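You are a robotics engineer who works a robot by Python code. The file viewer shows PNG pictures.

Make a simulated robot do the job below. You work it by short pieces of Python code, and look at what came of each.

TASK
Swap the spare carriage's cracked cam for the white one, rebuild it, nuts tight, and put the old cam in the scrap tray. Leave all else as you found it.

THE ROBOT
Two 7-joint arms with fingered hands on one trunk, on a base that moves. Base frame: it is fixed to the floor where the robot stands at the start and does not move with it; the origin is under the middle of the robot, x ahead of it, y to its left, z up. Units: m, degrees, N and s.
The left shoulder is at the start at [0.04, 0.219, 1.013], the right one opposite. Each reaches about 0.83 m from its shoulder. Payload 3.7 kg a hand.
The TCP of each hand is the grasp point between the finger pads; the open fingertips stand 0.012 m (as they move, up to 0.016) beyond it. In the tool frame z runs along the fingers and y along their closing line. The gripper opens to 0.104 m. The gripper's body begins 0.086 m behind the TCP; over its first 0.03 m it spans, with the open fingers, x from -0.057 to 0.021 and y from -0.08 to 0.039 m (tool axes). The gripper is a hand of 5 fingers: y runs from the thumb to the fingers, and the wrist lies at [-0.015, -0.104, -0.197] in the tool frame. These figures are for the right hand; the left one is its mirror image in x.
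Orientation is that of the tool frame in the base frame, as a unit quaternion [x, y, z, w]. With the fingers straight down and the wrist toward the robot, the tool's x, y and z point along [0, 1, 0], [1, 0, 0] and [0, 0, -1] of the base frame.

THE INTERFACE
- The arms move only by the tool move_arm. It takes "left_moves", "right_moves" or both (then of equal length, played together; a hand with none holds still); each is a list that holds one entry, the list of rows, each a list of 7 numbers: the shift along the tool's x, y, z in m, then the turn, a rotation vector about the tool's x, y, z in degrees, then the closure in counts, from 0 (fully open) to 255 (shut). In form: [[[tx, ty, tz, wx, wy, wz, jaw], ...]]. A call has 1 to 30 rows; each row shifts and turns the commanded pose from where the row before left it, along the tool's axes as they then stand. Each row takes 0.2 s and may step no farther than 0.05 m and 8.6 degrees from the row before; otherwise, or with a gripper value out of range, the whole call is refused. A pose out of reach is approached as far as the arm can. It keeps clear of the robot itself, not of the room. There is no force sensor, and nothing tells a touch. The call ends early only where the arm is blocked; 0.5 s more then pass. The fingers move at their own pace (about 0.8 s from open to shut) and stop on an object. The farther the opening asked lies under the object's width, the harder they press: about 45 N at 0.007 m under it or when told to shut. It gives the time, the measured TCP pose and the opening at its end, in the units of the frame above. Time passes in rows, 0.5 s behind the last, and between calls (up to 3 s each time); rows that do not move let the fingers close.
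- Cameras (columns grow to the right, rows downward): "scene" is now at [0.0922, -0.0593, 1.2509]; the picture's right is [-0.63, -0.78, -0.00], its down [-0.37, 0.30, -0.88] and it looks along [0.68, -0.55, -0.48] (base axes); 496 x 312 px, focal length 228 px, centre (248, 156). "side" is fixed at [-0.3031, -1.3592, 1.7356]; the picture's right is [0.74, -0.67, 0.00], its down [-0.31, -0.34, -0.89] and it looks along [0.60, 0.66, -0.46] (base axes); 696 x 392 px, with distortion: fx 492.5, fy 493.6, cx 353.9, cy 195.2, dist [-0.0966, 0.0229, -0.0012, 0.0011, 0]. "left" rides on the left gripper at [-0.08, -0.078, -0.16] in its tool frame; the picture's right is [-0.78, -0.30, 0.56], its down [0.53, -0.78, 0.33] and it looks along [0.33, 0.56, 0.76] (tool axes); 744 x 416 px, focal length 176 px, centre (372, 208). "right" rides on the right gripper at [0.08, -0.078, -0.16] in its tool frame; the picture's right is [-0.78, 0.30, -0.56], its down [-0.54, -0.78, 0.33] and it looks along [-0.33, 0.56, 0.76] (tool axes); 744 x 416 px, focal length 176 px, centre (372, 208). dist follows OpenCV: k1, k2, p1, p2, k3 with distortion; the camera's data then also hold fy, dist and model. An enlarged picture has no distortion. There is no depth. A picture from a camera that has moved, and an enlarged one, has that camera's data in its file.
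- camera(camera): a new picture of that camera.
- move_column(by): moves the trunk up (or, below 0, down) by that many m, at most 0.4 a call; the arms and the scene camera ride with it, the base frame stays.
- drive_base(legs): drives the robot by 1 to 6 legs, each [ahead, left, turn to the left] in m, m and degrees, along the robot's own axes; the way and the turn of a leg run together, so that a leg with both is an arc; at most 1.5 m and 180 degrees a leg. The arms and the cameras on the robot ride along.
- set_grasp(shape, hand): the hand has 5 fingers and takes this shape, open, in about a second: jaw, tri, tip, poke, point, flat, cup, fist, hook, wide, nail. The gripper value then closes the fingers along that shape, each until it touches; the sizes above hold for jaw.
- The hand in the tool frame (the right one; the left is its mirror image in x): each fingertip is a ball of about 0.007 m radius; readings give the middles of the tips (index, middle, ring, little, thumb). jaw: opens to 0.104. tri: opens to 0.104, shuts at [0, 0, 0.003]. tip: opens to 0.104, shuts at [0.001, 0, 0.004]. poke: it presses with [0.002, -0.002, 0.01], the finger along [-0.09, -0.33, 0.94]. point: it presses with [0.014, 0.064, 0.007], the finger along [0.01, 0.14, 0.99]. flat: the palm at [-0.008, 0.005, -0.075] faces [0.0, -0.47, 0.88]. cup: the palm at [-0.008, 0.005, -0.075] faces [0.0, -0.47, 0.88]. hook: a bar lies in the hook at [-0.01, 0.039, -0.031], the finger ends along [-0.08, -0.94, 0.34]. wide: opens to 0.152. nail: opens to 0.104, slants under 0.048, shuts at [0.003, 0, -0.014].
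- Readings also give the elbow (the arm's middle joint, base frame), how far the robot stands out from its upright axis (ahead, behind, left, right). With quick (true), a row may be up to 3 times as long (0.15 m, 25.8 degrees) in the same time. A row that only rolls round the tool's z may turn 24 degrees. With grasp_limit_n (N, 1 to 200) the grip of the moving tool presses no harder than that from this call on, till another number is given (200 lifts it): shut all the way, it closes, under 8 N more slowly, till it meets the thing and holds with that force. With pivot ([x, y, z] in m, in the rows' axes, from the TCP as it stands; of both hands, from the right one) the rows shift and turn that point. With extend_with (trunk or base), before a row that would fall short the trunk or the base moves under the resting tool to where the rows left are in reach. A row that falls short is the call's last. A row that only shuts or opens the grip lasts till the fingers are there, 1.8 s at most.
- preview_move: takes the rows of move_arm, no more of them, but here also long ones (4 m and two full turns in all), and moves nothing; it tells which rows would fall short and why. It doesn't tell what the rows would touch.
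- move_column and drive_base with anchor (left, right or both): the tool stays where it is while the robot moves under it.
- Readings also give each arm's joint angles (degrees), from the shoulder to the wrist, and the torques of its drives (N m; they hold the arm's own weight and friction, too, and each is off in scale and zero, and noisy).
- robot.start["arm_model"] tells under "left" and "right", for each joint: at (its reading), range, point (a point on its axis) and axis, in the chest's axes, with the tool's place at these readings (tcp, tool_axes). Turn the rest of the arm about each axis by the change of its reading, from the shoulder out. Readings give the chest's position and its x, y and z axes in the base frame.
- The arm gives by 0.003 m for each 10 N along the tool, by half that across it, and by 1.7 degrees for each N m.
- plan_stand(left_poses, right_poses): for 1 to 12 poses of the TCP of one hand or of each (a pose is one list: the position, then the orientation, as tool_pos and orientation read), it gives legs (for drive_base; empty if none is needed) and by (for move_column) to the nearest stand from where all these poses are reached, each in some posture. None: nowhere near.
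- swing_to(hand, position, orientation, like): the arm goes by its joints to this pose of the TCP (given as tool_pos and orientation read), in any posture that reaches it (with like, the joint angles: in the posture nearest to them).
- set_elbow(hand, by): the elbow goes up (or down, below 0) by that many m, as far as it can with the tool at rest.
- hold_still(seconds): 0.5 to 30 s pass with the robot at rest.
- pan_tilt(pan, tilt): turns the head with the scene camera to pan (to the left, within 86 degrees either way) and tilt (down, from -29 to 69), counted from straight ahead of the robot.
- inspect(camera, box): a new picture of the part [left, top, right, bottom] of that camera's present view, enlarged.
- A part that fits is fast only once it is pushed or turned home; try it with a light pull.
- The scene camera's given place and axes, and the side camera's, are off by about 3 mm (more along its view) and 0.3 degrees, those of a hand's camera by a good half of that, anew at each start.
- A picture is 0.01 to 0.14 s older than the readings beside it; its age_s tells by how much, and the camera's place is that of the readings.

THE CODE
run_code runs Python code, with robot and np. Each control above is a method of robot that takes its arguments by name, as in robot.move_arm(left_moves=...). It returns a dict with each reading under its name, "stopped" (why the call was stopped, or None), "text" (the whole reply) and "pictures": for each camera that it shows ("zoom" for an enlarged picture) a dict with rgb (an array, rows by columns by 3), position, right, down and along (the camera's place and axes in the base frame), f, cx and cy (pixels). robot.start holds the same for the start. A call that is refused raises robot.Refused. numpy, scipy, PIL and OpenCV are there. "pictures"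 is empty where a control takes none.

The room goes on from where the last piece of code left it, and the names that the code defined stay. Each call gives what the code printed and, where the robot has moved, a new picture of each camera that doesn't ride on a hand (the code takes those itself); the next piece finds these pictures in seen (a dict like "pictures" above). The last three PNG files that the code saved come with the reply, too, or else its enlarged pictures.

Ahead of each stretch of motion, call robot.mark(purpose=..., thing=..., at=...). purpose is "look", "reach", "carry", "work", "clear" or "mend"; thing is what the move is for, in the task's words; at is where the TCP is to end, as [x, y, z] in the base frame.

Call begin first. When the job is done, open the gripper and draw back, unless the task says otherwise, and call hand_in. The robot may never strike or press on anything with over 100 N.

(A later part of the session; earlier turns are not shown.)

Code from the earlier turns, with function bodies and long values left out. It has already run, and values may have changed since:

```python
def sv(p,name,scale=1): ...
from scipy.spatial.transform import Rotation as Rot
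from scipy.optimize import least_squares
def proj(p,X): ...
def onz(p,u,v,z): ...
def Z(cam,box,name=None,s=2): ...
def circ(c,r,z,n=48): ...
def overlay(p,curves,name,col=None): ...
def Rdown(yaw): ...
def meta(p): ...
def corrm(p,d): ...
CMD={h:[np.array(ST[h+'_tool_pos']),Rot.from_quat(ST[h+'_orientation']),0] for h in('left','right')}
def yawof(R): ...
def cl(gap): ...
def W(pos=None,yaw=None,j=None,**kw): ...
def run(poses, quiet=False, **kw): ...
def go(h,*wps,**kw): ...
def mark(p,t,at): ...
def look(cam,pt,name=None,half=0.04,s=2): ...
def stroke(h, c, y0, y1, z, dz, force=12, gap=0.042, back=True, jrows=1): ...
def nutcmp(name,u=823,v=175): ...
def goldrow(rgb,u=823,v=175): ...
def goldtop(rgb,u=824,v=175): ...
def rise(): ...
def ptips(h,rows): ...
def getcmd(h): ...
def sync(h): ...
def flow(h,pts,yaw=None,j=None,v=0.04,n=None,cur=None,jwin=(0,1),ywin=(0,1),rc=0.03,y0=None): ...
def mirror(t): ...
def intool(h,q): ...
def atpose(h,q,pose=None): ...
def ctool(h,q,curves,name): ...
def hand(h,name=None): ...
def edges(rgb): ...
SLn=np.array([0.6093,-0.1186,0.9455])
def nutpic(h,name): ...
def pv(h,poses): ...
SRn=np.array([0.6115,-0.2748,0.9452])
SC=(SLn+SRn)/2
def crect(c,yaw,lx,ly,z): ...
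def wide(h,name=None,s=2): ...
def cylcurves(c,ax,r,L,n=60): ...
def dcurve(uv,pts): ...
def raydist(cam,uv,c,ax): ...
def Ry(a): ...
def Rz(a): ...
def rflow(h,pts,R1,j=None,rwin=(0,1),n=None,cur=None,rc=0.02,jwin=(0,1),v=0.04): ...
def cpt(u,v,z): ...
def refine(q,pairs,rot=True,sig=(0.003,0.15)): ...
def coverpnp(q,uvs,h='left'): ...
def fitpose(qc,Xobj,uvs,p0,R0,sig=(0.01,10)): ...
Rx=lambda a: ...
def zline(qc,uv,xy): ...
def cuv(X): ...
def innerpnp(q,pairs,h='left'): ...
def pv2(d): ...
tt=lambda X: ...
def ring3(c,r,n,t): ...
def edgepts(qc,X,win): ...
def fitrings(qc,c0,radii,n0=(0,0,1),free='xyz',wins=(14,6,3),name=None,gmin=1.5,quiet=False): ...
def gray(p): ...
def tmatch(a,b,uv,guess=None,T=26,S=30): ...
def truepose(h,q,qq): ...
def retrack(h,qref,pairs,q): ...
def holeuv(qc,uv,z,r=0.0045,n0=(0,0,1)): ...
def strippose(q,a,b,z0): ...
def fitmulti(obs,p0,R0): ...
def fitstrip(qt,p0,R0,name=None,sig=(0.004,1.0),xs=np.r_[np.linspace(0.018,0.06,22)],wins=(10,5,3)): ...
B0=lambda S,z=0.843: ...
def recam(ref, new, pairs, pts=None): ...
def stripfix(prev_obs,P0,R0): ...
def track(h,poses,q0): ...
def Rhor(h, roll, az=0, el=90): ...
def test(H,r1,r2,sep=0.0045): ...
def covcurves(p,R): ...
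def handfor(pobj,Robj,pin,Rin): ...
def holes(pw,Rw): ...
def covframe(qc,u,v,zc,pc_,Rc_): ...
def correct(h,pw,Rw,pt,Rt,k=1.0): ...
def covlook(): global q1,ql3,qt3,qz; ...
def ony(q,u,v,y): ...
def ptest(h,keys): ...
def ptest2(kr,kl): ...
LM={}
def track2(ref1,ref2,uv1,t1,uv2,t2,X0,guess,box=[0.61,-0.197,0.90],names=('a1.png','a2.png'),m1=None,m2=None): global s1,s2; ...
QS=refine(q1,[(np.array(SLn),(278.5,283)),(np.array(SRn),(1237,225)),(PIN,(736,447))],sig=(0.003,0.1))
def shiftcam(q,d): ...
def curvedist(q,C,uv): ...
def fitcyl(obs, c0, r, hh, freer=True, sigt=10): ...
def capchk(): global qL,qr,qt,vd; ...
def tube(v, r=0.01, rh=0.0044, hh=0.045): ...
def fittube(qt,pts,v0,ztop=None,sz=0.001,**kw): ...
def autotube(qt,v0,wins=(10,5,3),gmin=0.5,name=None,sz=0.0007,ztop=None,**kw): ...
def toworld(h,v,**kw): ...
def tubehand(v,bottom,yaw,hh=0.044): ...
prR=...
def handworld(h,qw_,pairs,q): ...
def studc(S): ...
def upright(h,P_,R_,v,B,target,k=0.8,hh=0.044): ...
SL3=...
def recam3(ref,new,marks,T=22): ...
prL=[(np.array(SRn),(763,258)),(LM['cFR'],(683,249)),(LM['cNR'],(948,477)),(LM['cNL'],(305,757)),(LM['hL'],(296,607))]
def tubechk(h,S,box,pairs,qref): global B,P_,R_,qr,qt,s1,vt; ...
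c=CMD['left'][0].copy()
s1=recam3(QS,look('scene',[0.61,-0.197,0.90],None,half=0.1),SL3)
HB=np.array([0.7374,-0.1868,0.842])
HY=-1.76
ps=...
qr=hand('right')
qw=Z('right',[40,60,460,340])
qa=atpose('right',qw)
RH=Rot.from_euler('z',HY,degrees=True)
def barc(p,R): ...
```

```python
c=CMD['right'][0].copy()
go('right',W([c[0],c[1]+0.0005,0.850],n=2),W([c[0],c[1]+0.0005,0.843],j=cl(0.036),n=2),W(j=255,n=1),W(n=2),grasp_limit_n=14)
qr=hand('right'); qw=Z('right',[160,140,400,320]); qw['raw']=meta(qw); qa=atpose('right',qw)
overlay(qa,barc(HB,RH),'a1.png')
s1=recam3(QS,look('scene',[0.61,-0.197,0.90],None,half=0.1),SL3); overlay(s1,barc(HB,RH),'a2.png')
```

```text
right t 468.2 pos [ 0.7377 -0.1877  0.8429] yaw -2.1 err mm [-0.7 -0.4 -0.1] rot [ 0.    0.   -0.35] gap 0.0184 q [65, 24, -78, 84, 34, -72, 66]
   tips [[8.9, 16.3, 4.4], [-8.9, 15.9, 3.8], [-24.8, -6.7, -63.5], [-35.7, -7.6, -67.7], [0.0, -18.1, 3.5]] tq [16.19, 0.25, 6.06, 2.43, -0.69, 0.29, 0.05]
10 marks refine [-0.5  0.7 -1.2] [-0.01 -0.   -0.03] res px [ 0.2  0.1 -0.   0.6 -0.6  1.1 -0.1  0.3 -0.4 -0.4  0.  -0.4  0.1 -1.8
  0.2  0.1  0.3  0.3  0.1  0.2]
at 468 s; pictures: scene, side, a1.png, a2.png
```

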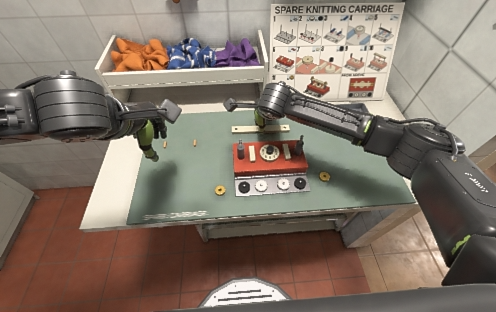

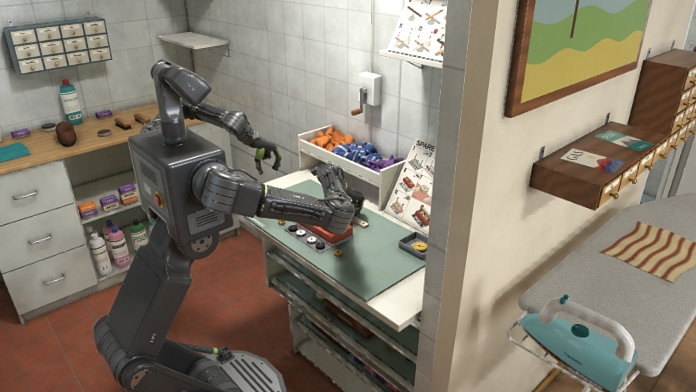

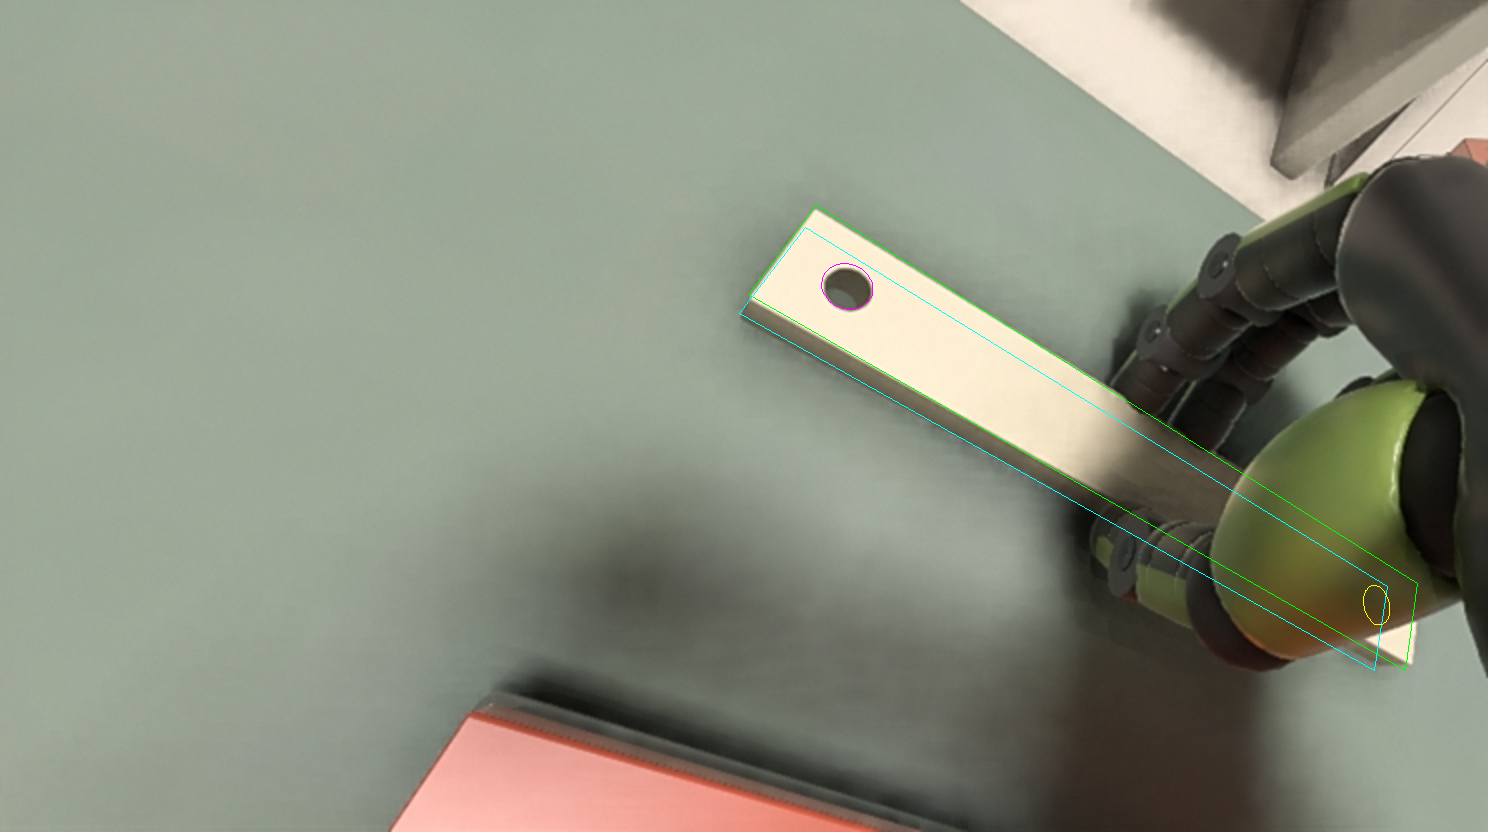

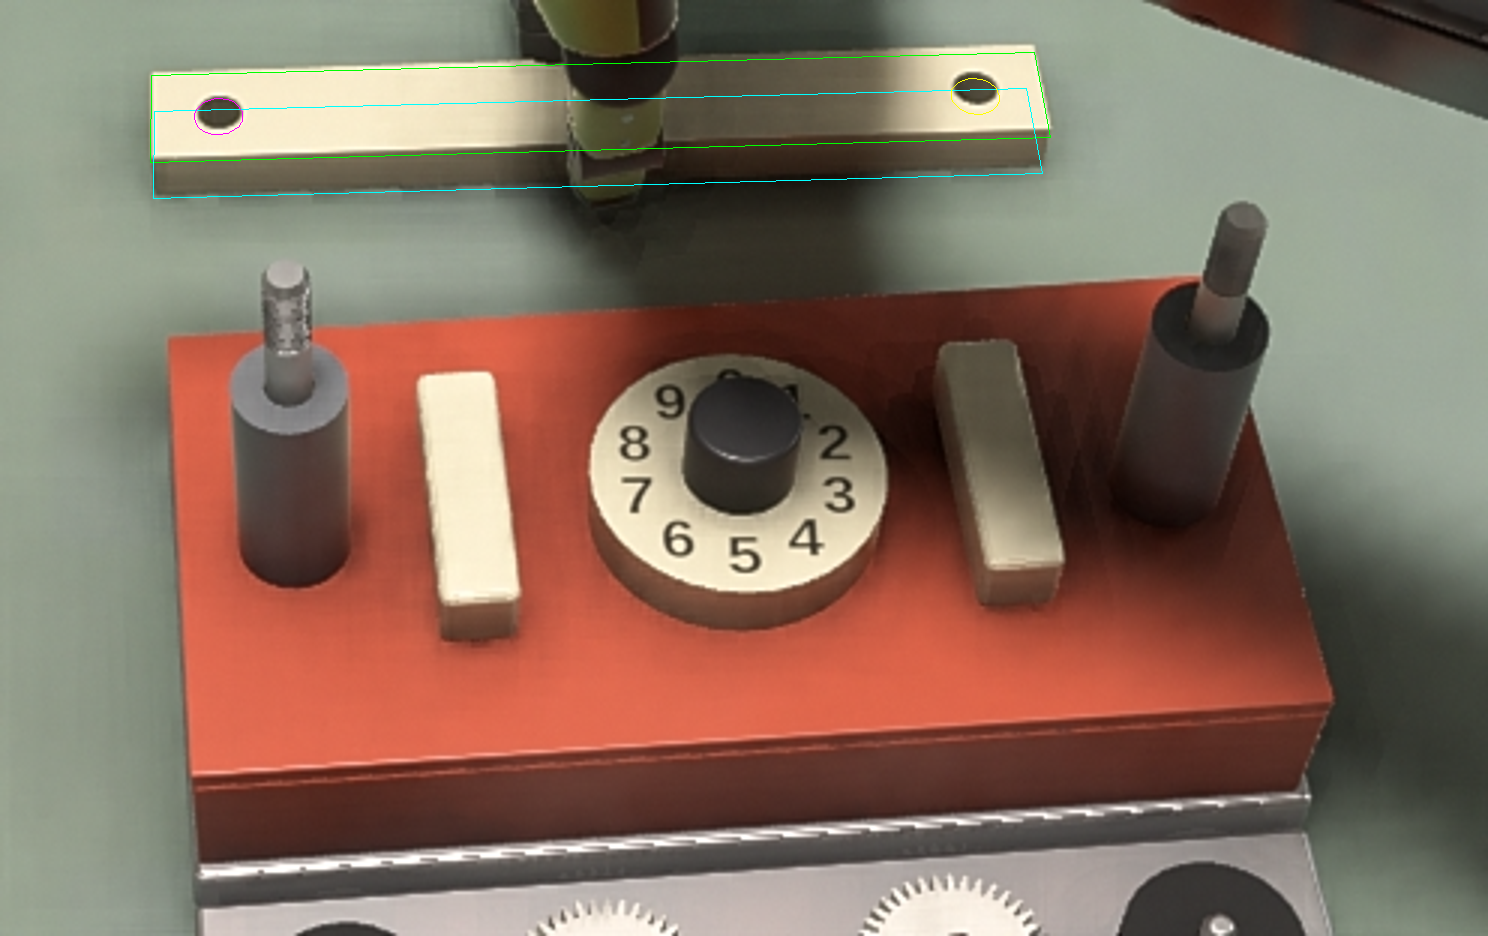

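```python
pin=CMD['right'][1].inv().apply(HB+[0.0005,0,0]-CMD['right'][0]); Rin=CMD['right'][1].inv()*RH
RC=Rot.from_euler('z',0.8,degrees=True)
pt,Rt=handfor([SC[0],SC[1],0.9655],RC,pin,Rin); print(pt,yawof(Rt))
mark('carry','handle bar',[pt[0],pt[1],0.929])
c=CMD['right'][0].copy()
go('right',W(c+[0,0,0.012],n=2))
ps=rflow('right',[[c[0],c[1],0.975],[pt[0]+0.02,pt[1],0.975],pt],Rt,rc=0.03,v=0.03)
print(pv('right',ps)); run({'right':ps})
qr=hand('right'); qw=Z('right',[40,110,400,312]); qw['raw']=meta(qw); qa=atpose('right',qw)
pw,Rw=CMD['right'][0]+CMD['right'][1].apply(pin),CMD['right'][1]*Rin
overlay(qa,barc(pw,Rw)+studc(SLn)+studc(SRn),'a1.png')
s1=recam3(QS,look('scene',[0.61,-0.197,0.90],None,half=0.1),SL3); overlay(s1,barc(pw,Rw)+studc(SLn)+studc(SRn),'a2.png')
look('side',[0.61,-0.197,0.93],'a3.png',half=0.09)
```

```text
[ 0.61092183 -0.19717717  0.9665    ] 0.7999999999999834
right t 469.0 pos [ 0.7398 -0.1868  0.8558] yaw -2.1 err mm [1.4 0.5 0.8] rot [ 0.    0.   -0.35] gap 0.0184 q [66, 24, -77, 85, 35, -73, 66]
   tips [[8.9, 16.3, 4.4], [-8.9, 15.9, 3.8], [-24.4, -5.0, -65.2], [-36.4, -5.8, -70.5], [0.0, -18.1, 3.5]] tq [16.84, 0.37, 6.19, 2.08, -0.67, 0.3, -0.01]
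True
right t 471.7 pos [ 0.6122 -0.1984  0.9669] yaw 0.3 err mm [ 1.3 -1.2  0.4] rot [ 0.08 -0.08 -0.48] gap 0.0189 q [72, 35, -72, 121, 44, -96, 76]
   tips [[7.8, 16.7, 3.6], [-8.9, 15.9, 3.8], [-25.4, -5.3, -66.3], [-36.4, -5.8, -70.5], [1.2, -18.0, 2.9]] tq [13.41, 1.23, 6.27, 1.08, -0.72, 0.28, -0.01]
9 marks refine [-0.6  0.7 -1.9] [-0.   -0.   -0.03] res px [ 0.1  0.5 -0.   1.4 -0.5  0.4 -0.   0.5  0.2  0.7  0.1  1.1 -0.5 -6.1
  0.5  0.6  0.1  0.8]
at 472 s; pictures: scene, side, a1.png, a2.png, a3.png
```

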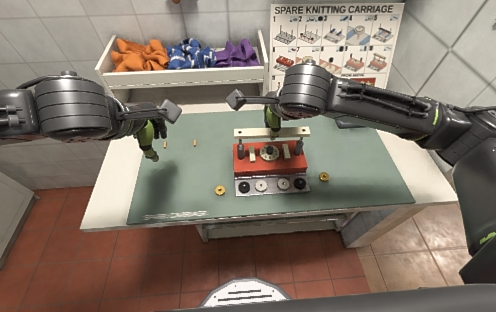

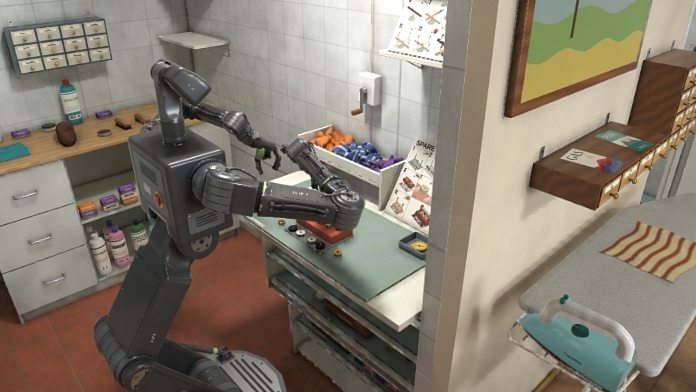

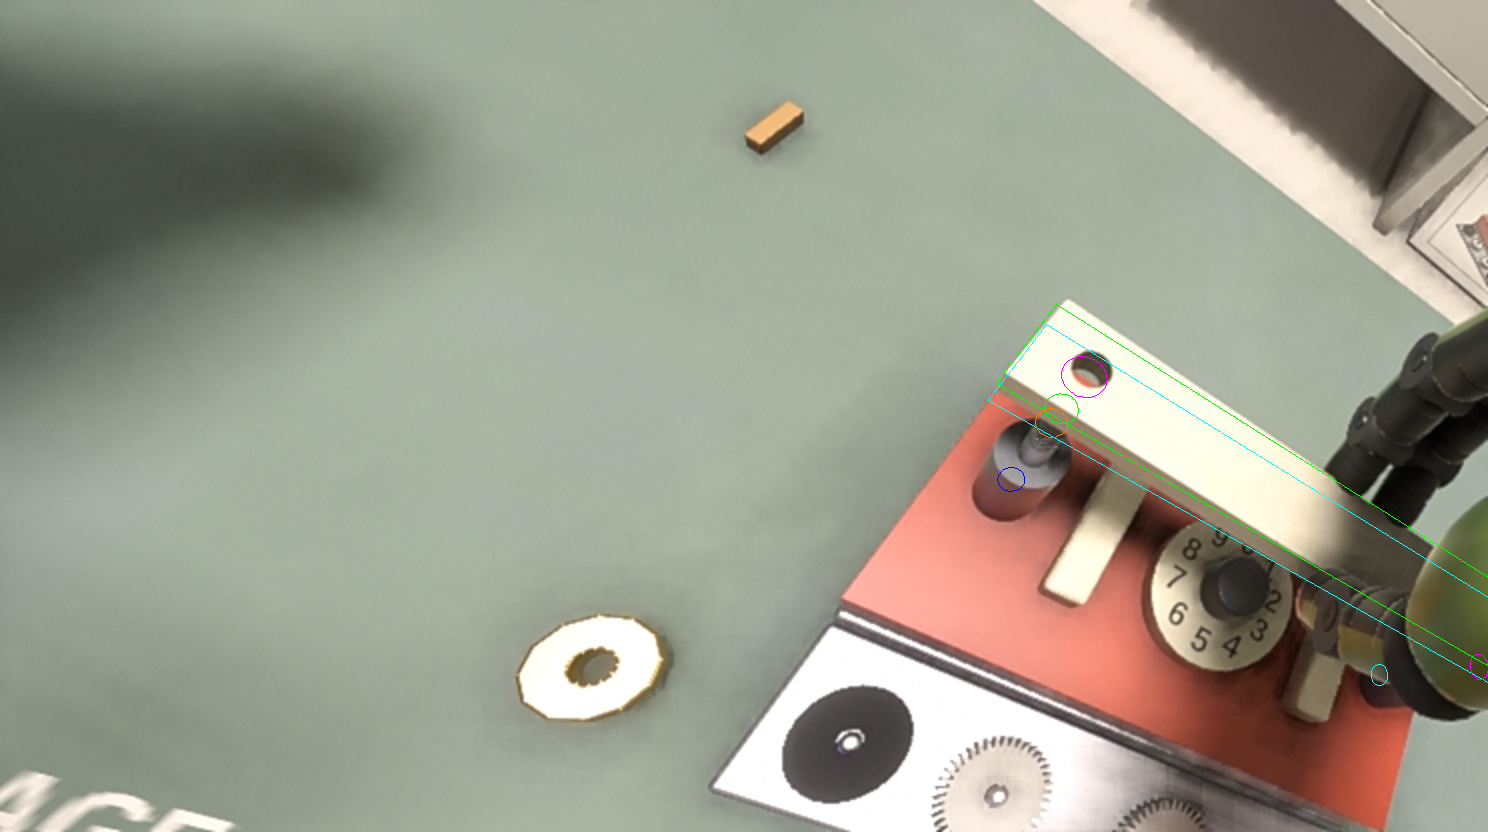

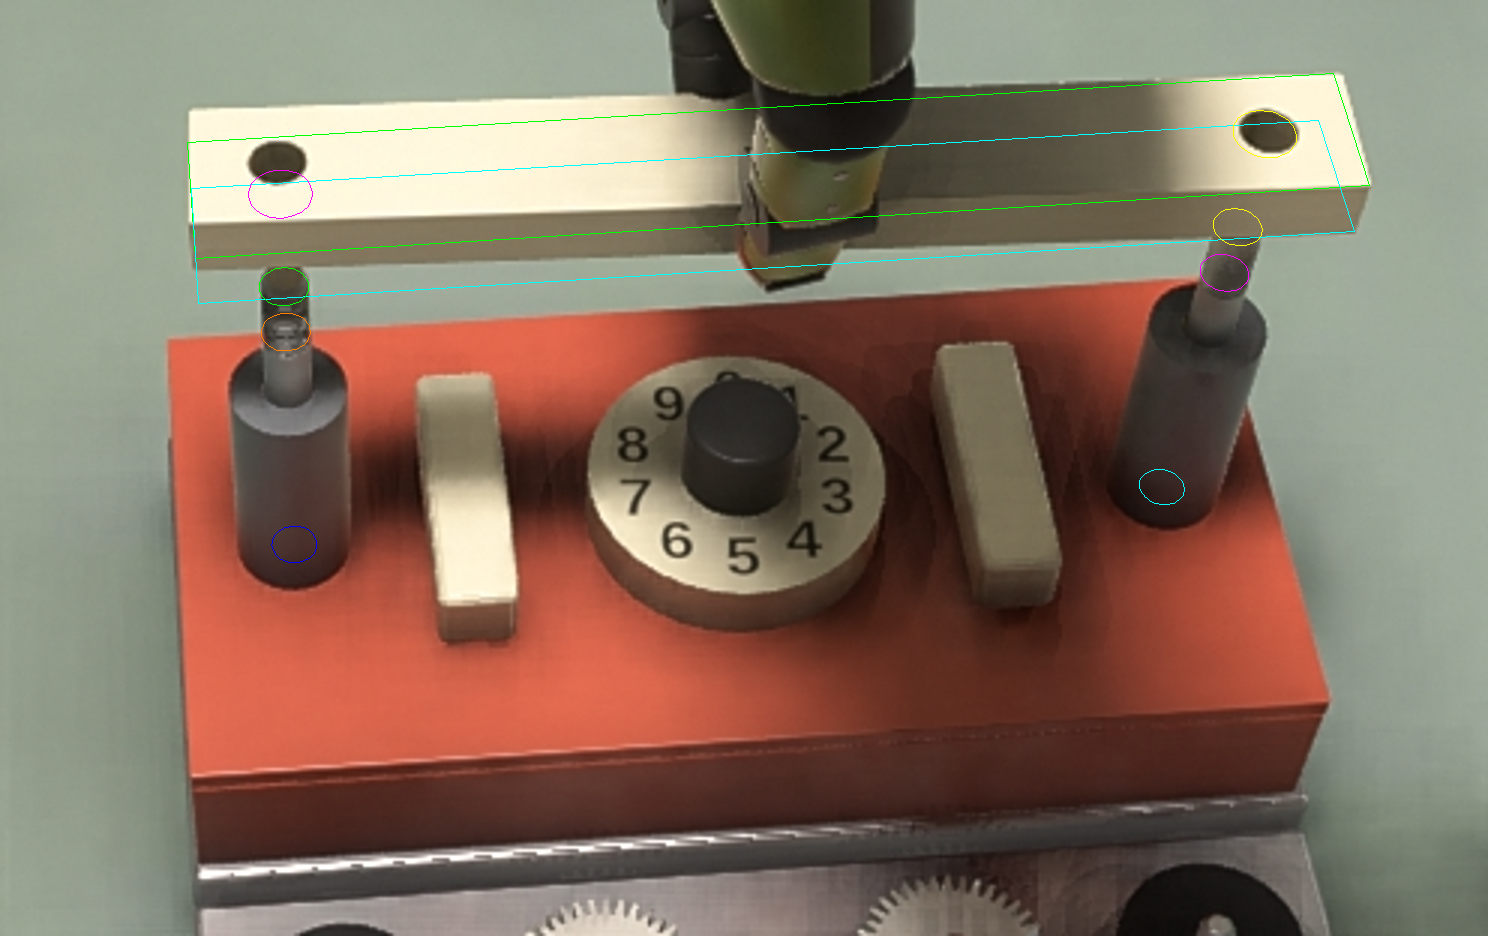

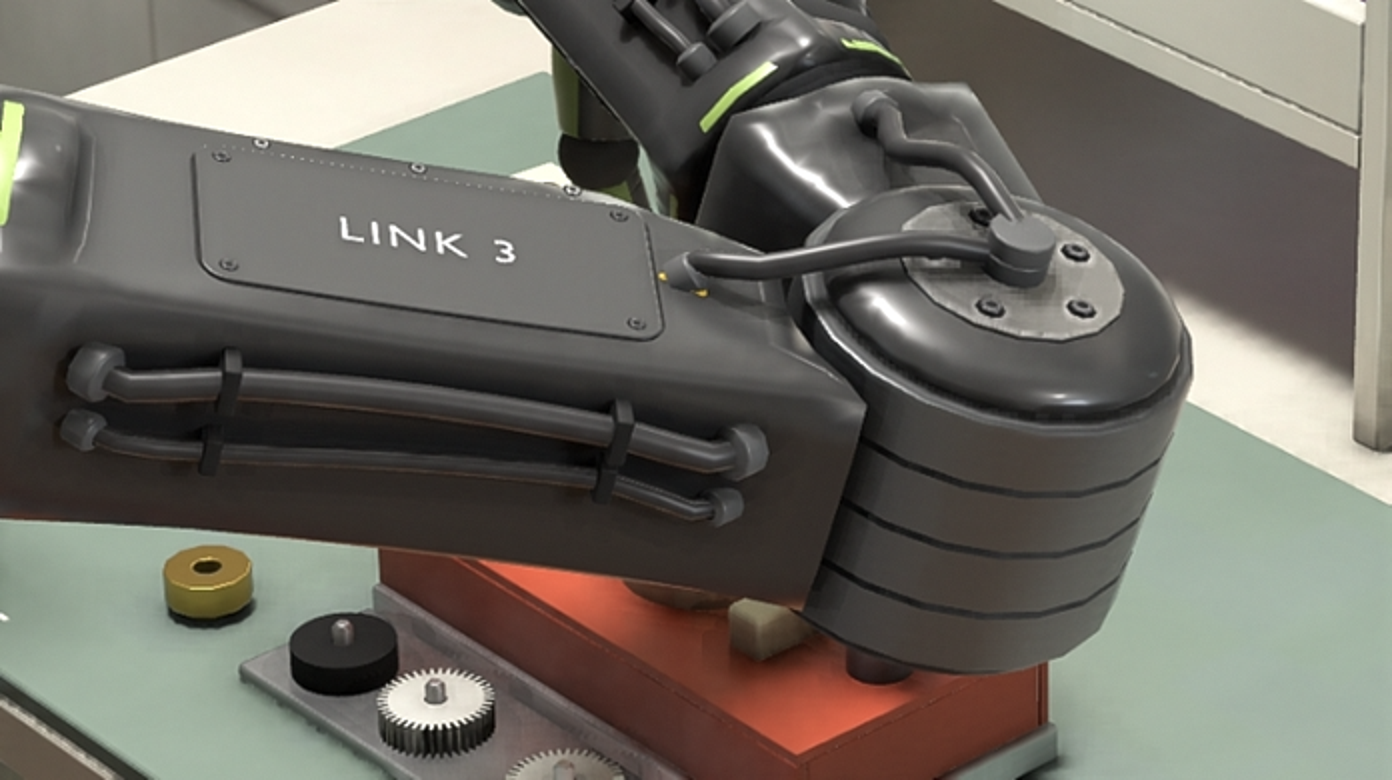

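```python
ql=Z('left',[520,130,744,330]); ql['raw']=meta(ql); qla=atpose('left',ql)
overlay(qla,barc(pw,Rw)+studc(SLn)+studc(SRn)+[crect(SC,0.8,0.001,0.001,0.872)]+[circ(LM[k],0.001,LM[k][2]) for k in LM],'a1.png')
print(LM); print(prR); print(prL)
```

```text
{'cFL': array([ 0.65760619, -0.09734917,  0.872     ]), 'cNL': array([ 0.56241849, -0.09856941,  0.872     ]), 'cNR': array([ 0.56370023, -0.29455064,  0.872     ]), 'hL': array([ 0.6097196 , -0.11779614,  0.872     ]), 'hC': array([ 0.61018072, -0.19689418,  0.872     ]), 'hR': array([ 0.61106358, -0.27439122,  0.872     ]), 'cFR': array([ 0.65888793, -0.2933304 ,  0.872     ])}
[(array([ 0.6093, -0.1186,  0.9455]), (731, 283)), (array([ 0.65760619, -0.09734917,  0.872     ]), (806, 264)), (array([ 0.56241849, -0.09856941,  0.872     ]), (549, 504)), (array([ 0.56370023, -0.29455064,  0.872     ]), (1200, 764)), (array([ 0.61106358, -0.27439122,  0.872     ]), (1201, 610.5)), (array([ 0.6097196 , -0.11779614,  0.872     ]), (761, 401))]
[(array([ 0.6115, -0.2748,  0.9452]), (763, 258)), (array([ 0.65888793, -0.2933304 ,  0.872     ]), (683, 249)), (array([ 0.56370023, -0.29455064,  0.872     ]), (948, 477)), (array([ 0.56241849, -0.09856941,  0.872     ]), (305, 757)), (array([ 0.6097196 , -0.11779614,  0.872     ]), (296, 607))]
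at 472 s; pictures: a1.png
```

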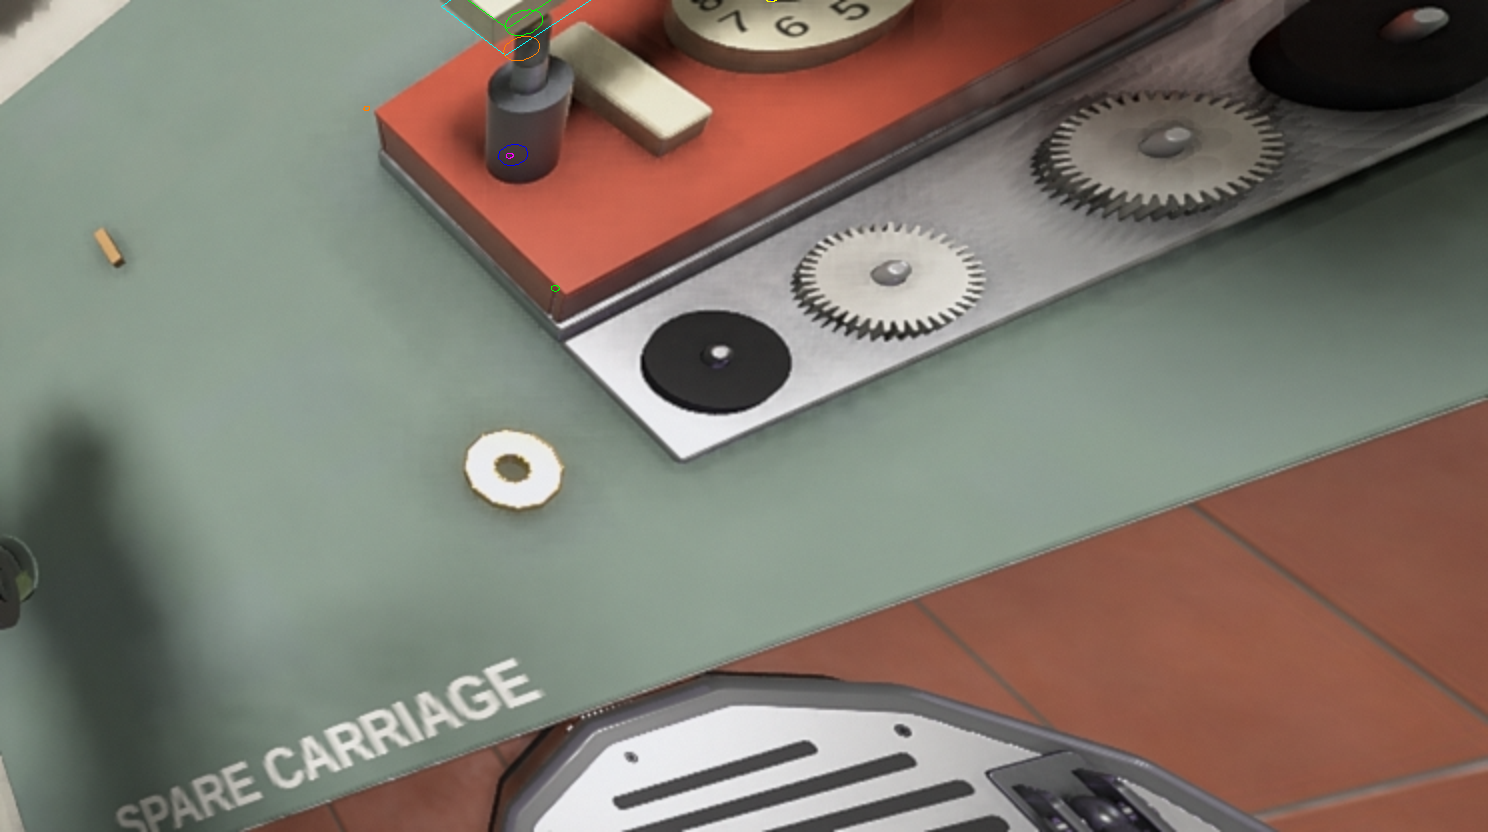

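```python
ql=Z('left',[540,40,744,200]); ql['raw']=meta(ql); qla=atpose('left',ql); sv(qla,'a1.png')
qw=Z('right',[200,160,420,330]); qw['raw']=meta(qw); qa=atpose('right',qw); sv(qa,'a2.png')
print(ql['rgb'].shape,qw['rgb'].shape)
for k in LM: print(k,proj(qla,LM[k]).round(0),proj(qa,LM[k]).round(0))
```

```text
(832, 1488, 3) (832, 1488, 3)
cFL [[ 87. 604.]] [[650. 156.]]
cNL [[323. 829.]] [[428. 446.]]
cNR [[1434.  241.]] [[1062.  735.]]
hL [[266. 663.]] [[620. 323.]]
hC [[593. 468.]] [[862. 454.]]
hR [[994. 227.]] [[1058.  559.]]
cFR [[865.  91.]] [[1135.  455.]]
at 472 s; pictures: a1.png, a2.png
```

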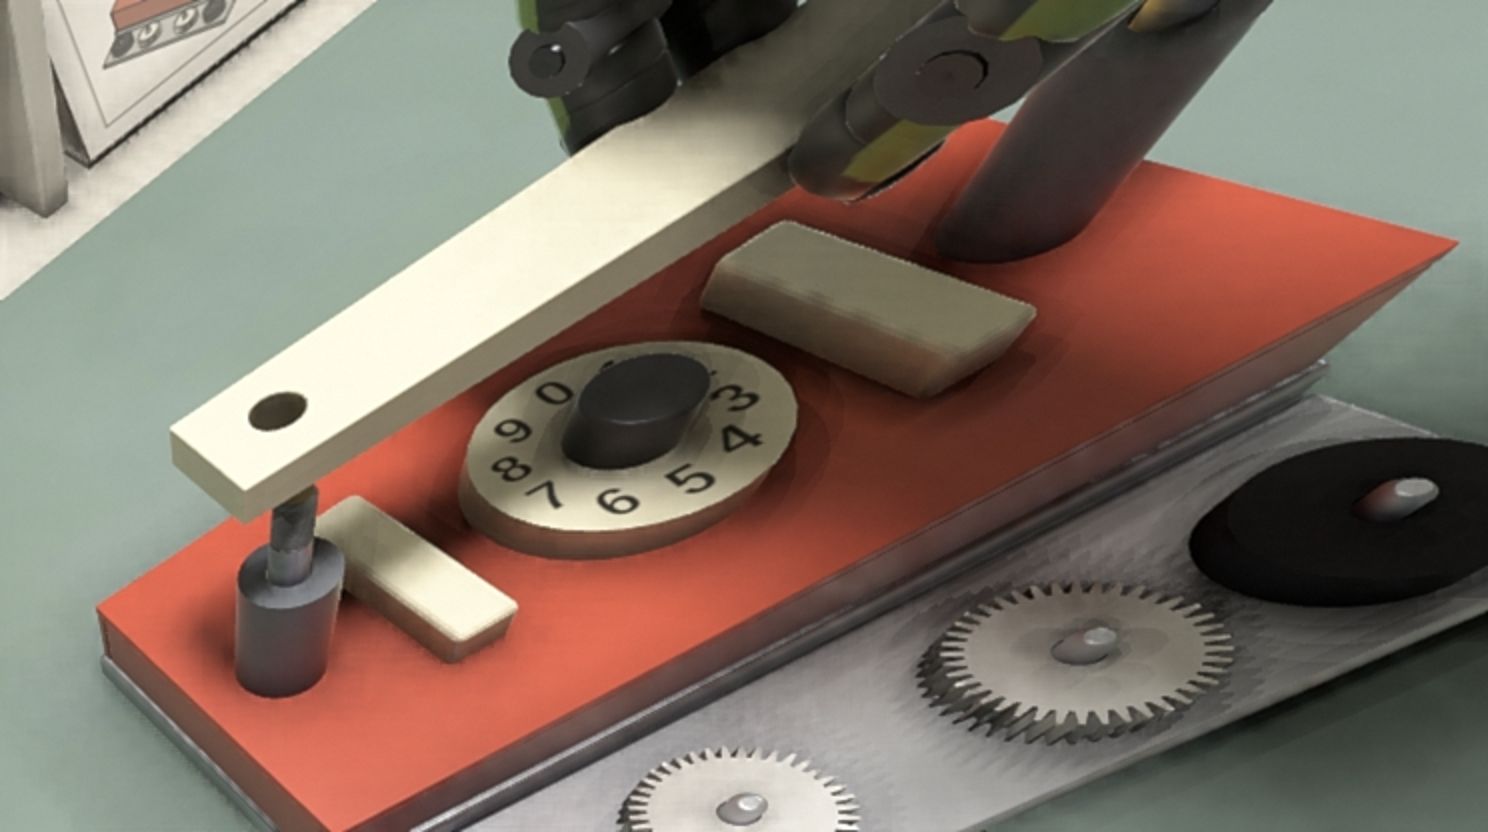

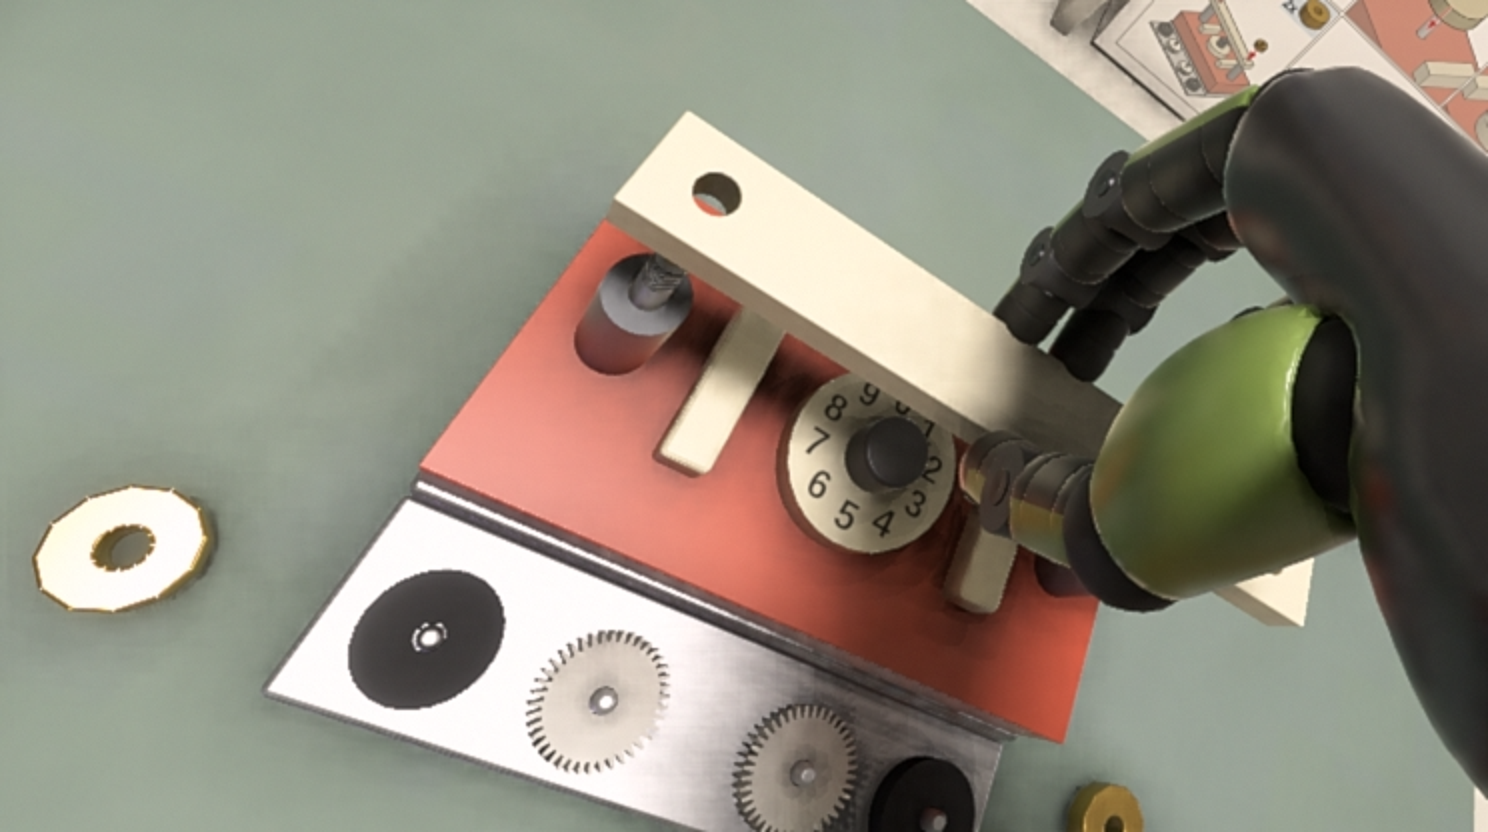

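```python
BX=dict(FL=[0.012,0.092,0],NL=[-0.012,0.092,0],NR=[-0.012,-0.092,0],FR=[0.012,-0.092,0],NLb=[-0.012,0.092,-0.011],FLb=[0.012,0.092,-0.011],NRb=[-0.012,-0.092,-0.011],HL=[0,0.0781,0],HR=[0,-0.0781,0])
def bundle(views,known,free0,p0,R0,OBJ=BX):
    fk=list(free0); nv=len(views)
    def un(v):
        qs=[corrm(q,v[6+6*i:12+6*i]) for i,(q,o,sg) in enumerate(views)]
        F={k:np.array(free0[k])+v[6+6*nv+3*i:9+6*nv+3*i] for i,k in enumerate(fk)}
        return p0+v[:3],Rot.from_rotvec(v[3:6])*R0,qs,F
    def f(v,ret=False):
        p,R,qs,F=un(v); r=[]; rep=[]
        for i,(q,o,sg) in enumerate(views):
            for k,uv in o.items():
                X=p+R.apply(OBJ[k]) if k in OBJ else (known[k] if k in known else F[k])
                e=proj(qs[i],X)[0]-uv; r.append(e/1.5); rep.append((i,k,e.round(1).tolist()))
            r.append(v[6+6*i:9+6*i]/sg[0]); r.append(np.degrees(v[9+6*i:12+6*i])/sg[1])
        r.append(v[6+6*nv:]/0.02)
        return rep if ret else np.concatenate(r)
    s=least_squares(f,np.zeros(6+6*nv+3*len(fk)),x_scale=1e-3,loss='soft_l1')
    print([x for x in f(s.x,True) if np.abs(x[2]).max()>2.2])
    for i in range(nv): print('cam',i,(s.x[6+6*i:9+6*i]*1000).round(1),np.degrees(s.x[9+6*i:12+6*i]).round(2))
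    return un(s.x)
oS=dict(cFL=(168,340),cNL=(192,776),cNR=(1329,701),d5=(743,555),d7=(635,496),d8=(632,445),p4=(1216,924),FL=(190,111),NL=(189,224),NLb=(194,269),NR=(1371,184),NRb=(1356,232),FR=(1340,73),HL=(277,162),HR=(1268,131))
oL=dict(cFL=(97,609),cNR=(1459,242),p2=(752,803),p3=(1098,637),p4=(1416,489),d5=(692,480),d7=(545,497),d8=(511,468),FL=(171,429),NL=(246,492),NLb=(245,522),FLb=(173,458),HL=(277,411))
oR=dict(cNL=(420,466),cNR=(1064,743),p2=(606,702),p3=(807,773),p4=(935,820),d5=(845,515),d7=(818,440),d8=(836,407),FL=(688,111),NL=(614,197),NLb=(607,219),HL=(717,194),NR=(1304,625))
F0=dict(d5=onz(s1,743,555,0.884),d7=onz(s1,635,496,0.884),d8=onz(s1,632,445,0.884),p2=onz(qa,606,702,0.855),p3=onz(qa,807,773,0.855),p4=onz(s1,1216,924,0.855))
pw,Rw,qs,FP=bundle([(s1,oS,(0.0003,0.02)),(qla,oL,(0.004,0.4)),(qa,oR,(0.004,0.4))],LM,F0,pw,Rw)
print(pw,Rw.as_euler('zyx',degrees=True)); holes(pw,Rw); print({k:v.round(4) for k,v in FP.items()})
overlay(qs[1],barc(pw,Rw)+studc(SLn)+[circ(SLn,0.01,0.916),circ(SLn,0.01,0.872),circ(SRn,0.01,0.872)],'a1.png')
overlay(qs[2],barc(pw,Rw)+studc(SLn)+[circ(SLn,0.01,0.916),circ(SLn,0.01,0.872),circ(SRn,0.01,0.872)],'a2.png')
```

```text
[(1, 'FLb', [0.1, 3.7]), (2, 'p4', [3.0, 2.7])]
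cam 0 [-0.   0.  -0.1] [-0.   -0.    0.01]
cam 1 [-2.   0.3  2.1] [ 0.35  0.02 -0.08]
cam 2 [ 0.5 -3.3  1.3] [-0.24  0.21  0.67]
[ 0.61341242 -0.1964246   0.96617571] [-2.32154132  0.43423217 -1.06952783]
L hole(top) - stud top mm [ 7.3  0.2 19.2]
R hole(top) - stud top mm [-1.3  0.4 22.5]
{'d5': array([ 0.5924, -0.1954,  0.8847]), 'd7': array([ 0.6077, -0.1786,  0.8832]), 'd8': array([ 0.6181, -0.1791,  0.8845]), 'p2': array([ 0.5318, -0.1672,  0.8511]), 'p3': array([ 0.5327, -0.227 ,  0.8513]), 'p4': array([ 0.5328, -0.272 ,  0.852 ])}
at 472 s; pictures: a1.png, a2.png
```

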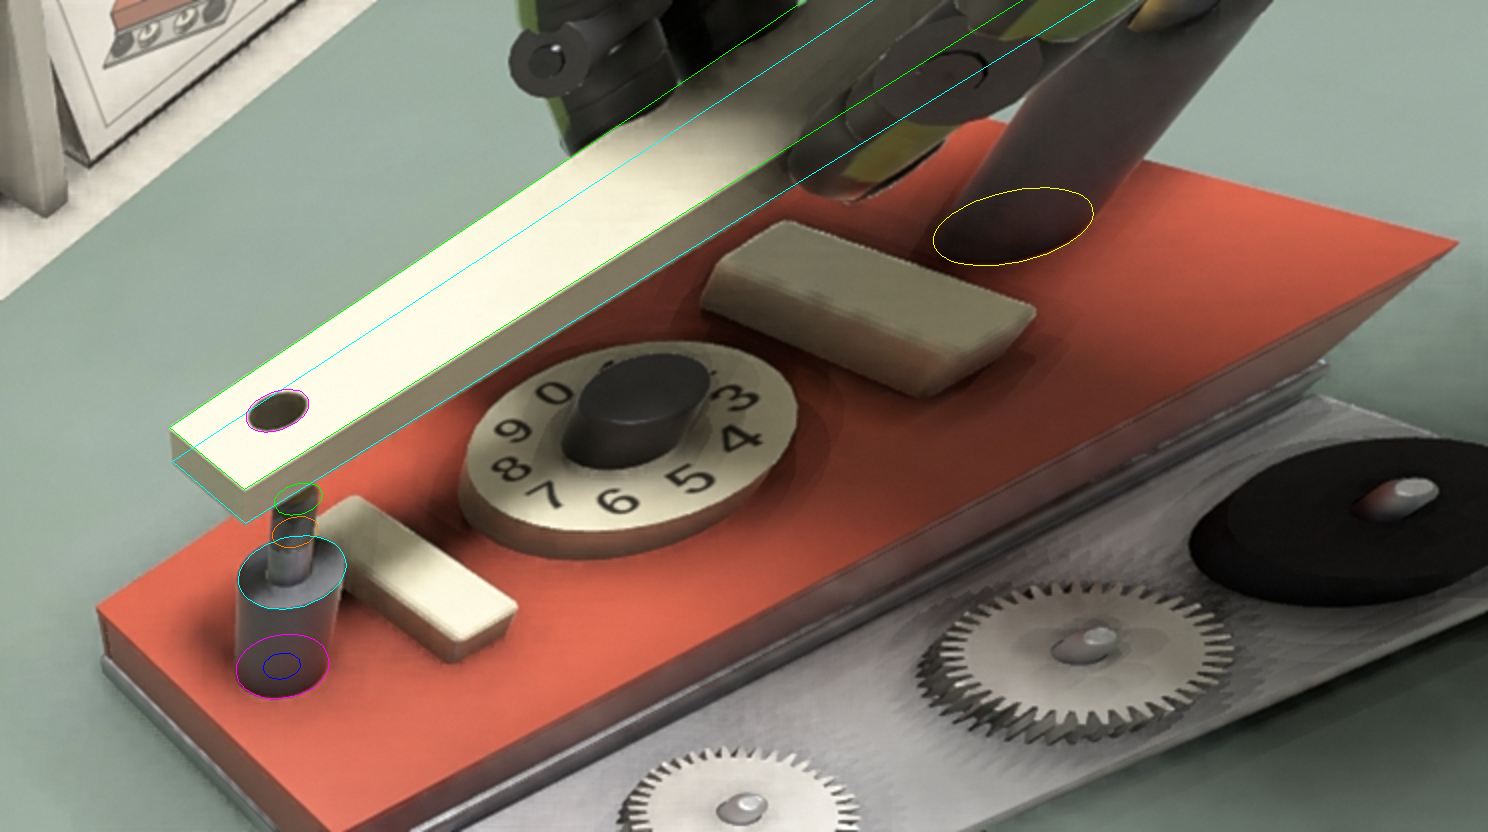

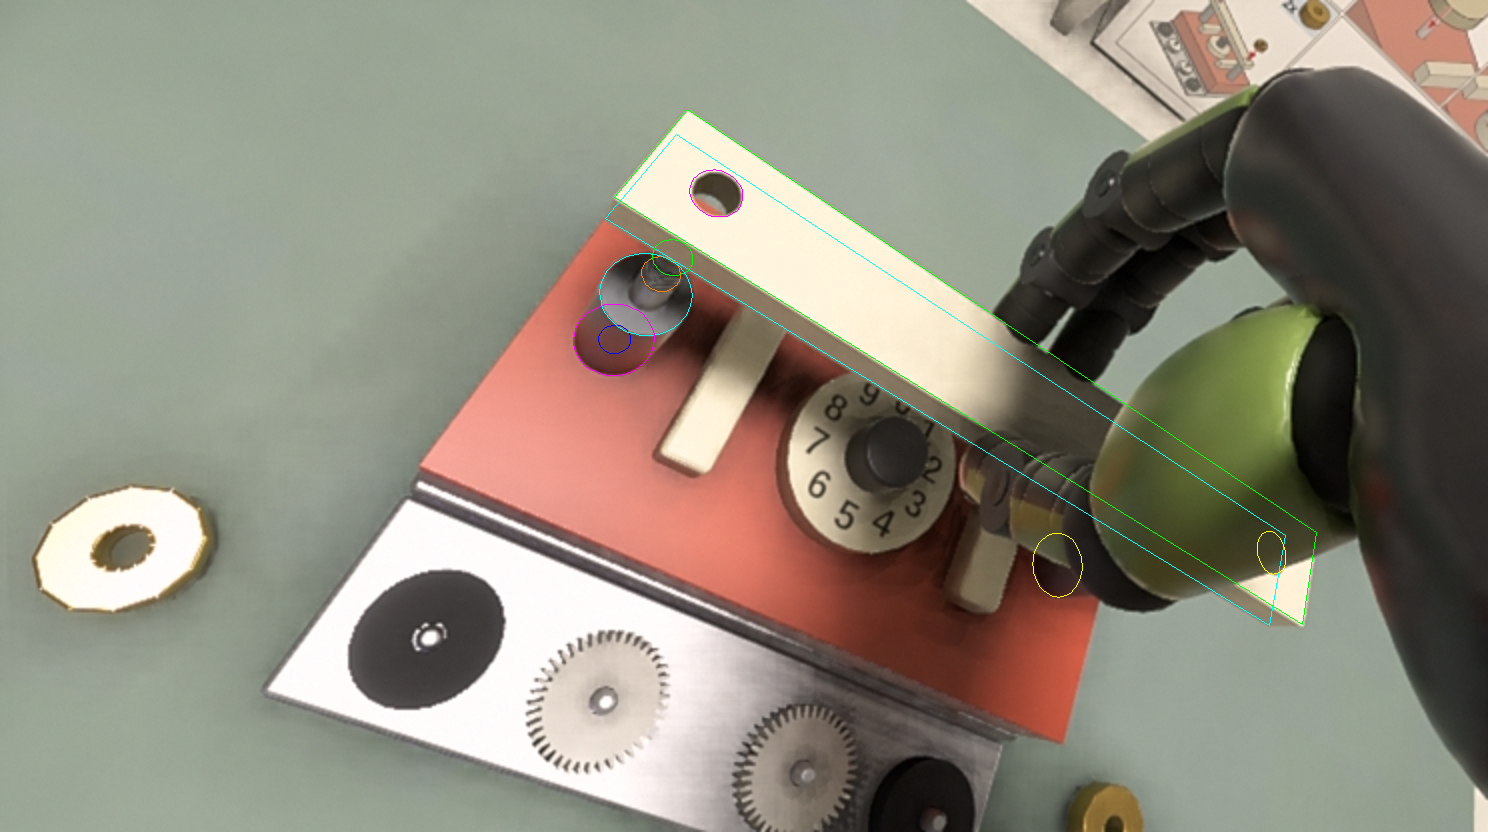

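```python
REFV=[(s1,oS),(qla,oL),(qa,oR)]
KN=dict(LM); KN.update(FP)
def barchk(pg,Rg):
    global s1,qla,qa,pw,Rw,qs
    s1=recam3(QS,look('scene',[0.61,-0.197,0.90],None,half=0.1),SL3)
    ql=Z('left',[540,40,744,200]); ql['raw']=meta(ql); qla=atpose('left',ql)
    qw=Z('right',[200,160,420,330]); qw['raw']=meta(qw); qa=atpose('right',qw)
    views=[]
    for i,((qo,o),qn,sg) in enumerate(zip(REFV,[s1,qla,qa],[(0.0003,0.02),(0.004,0.4),(0.004,0.4)])):
        a,b=gray(qo),gray(qn); on={}
        for k,uv in o.items():
            X=pg+Rg.apply(BX[k]) if k in BX else KN[k]
            g=proj(qn,X)[0]+(np.array(OFF[i]) )
            w,mx=tmatch(a,b,uv,g,T=(34 if k[0]=='H' else 14),S=30)
            if w is not None and mx>0.8: on[k]=w
        print(i,list(on)); views.append((qn,on,sg))
    pw,Rw,qs,_=bundle(views,KN,{},pg,Rg)
    print(pw.round(4),Rw.as_euler('zyx',degrees=True).round(2)); holes(pw,Rw)
    for i in range(3): overlay(qs[i],barc(pw,Rw)+studc(SLn)+studc(SRn),'a%d.png'%(i+1))
OFF=[(0,0),(14,4),(-4,14)]
tg=np.array([SC[0],SC[1],0.9605])
p1,R1=correct('right',pw,Rw,tg,RC,0.85)
go('right',W(p1,R1,n=3))
barchk(tg,RC)
```

```text
right t 472.6 pos [ 0.6085 -0.1969  0.9608] yaw 3.6 err mm [0.1 0.7 0. ] rot [-0.03  0.17 -0.28] gap 0.0181 q [70, 37, -72, 122, 44, -92, 73]
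   tips [[7.8, 16.7, 3.6], [-8.9, 15.9, 3.8], [-25.4, -5.3, -66.3], [-36.4, -5.8, -70.5], [1.2, -18.0, 2.9]] tq [12.83, 1.07, 6.26, 1.47, -0.72, 0.36, -0.01]
9 marks refine [-0.6  0.7 -1.8] [-0.   -0.01 -0.01] res px [ 0.3  0.2 -0.2  0.8 -0.8  0.4 -0.2 -0.1  0.3 -0.3  0.1  0.5  0.2 -2.
  0.3  0.2 -0.1  0.4]
0 ['cFL', 'cNL', 'cNR', 'd5', 'd7', 'd8', 'FL', 'NL', 'NLb', 'NR', 'NRb', 'FR', 'HL', 'HR']
1 ['cFL', 'p3', 'p4', 'd5', 'd7', 'd8', 'FL', 'NL', 'FLb', 'HL']
2 ['cNL', 'cNR', 'p2', 'p3', 'd5', 'd7', 'd8', 'FL', 'NL', 'NLb', 'HL', 'NR']
[(1, 'FLb', [-0.7, 2.9])]
cam 0 [-0.   0.  -0.1] [-0. -0.  0.]
cam 1 [-1.9 -0.1  1.7] [ 0.25 -0.02 -0.1 ]
cam 2 [ 0.7 -2.6  0.6] [-0.3   0.05  0.64]
[ 0.6099 -0.1969  0.9602] [ 1.89 -0.07  1.14]
L hole(top) - stud top mm [-2.  -0.3 16.2]
R hole(top) - stud top mm [ 0.9 -0.2 13.4]
at 473 s; pictures: scene, side, a1.png, a2.png, a3.png
```

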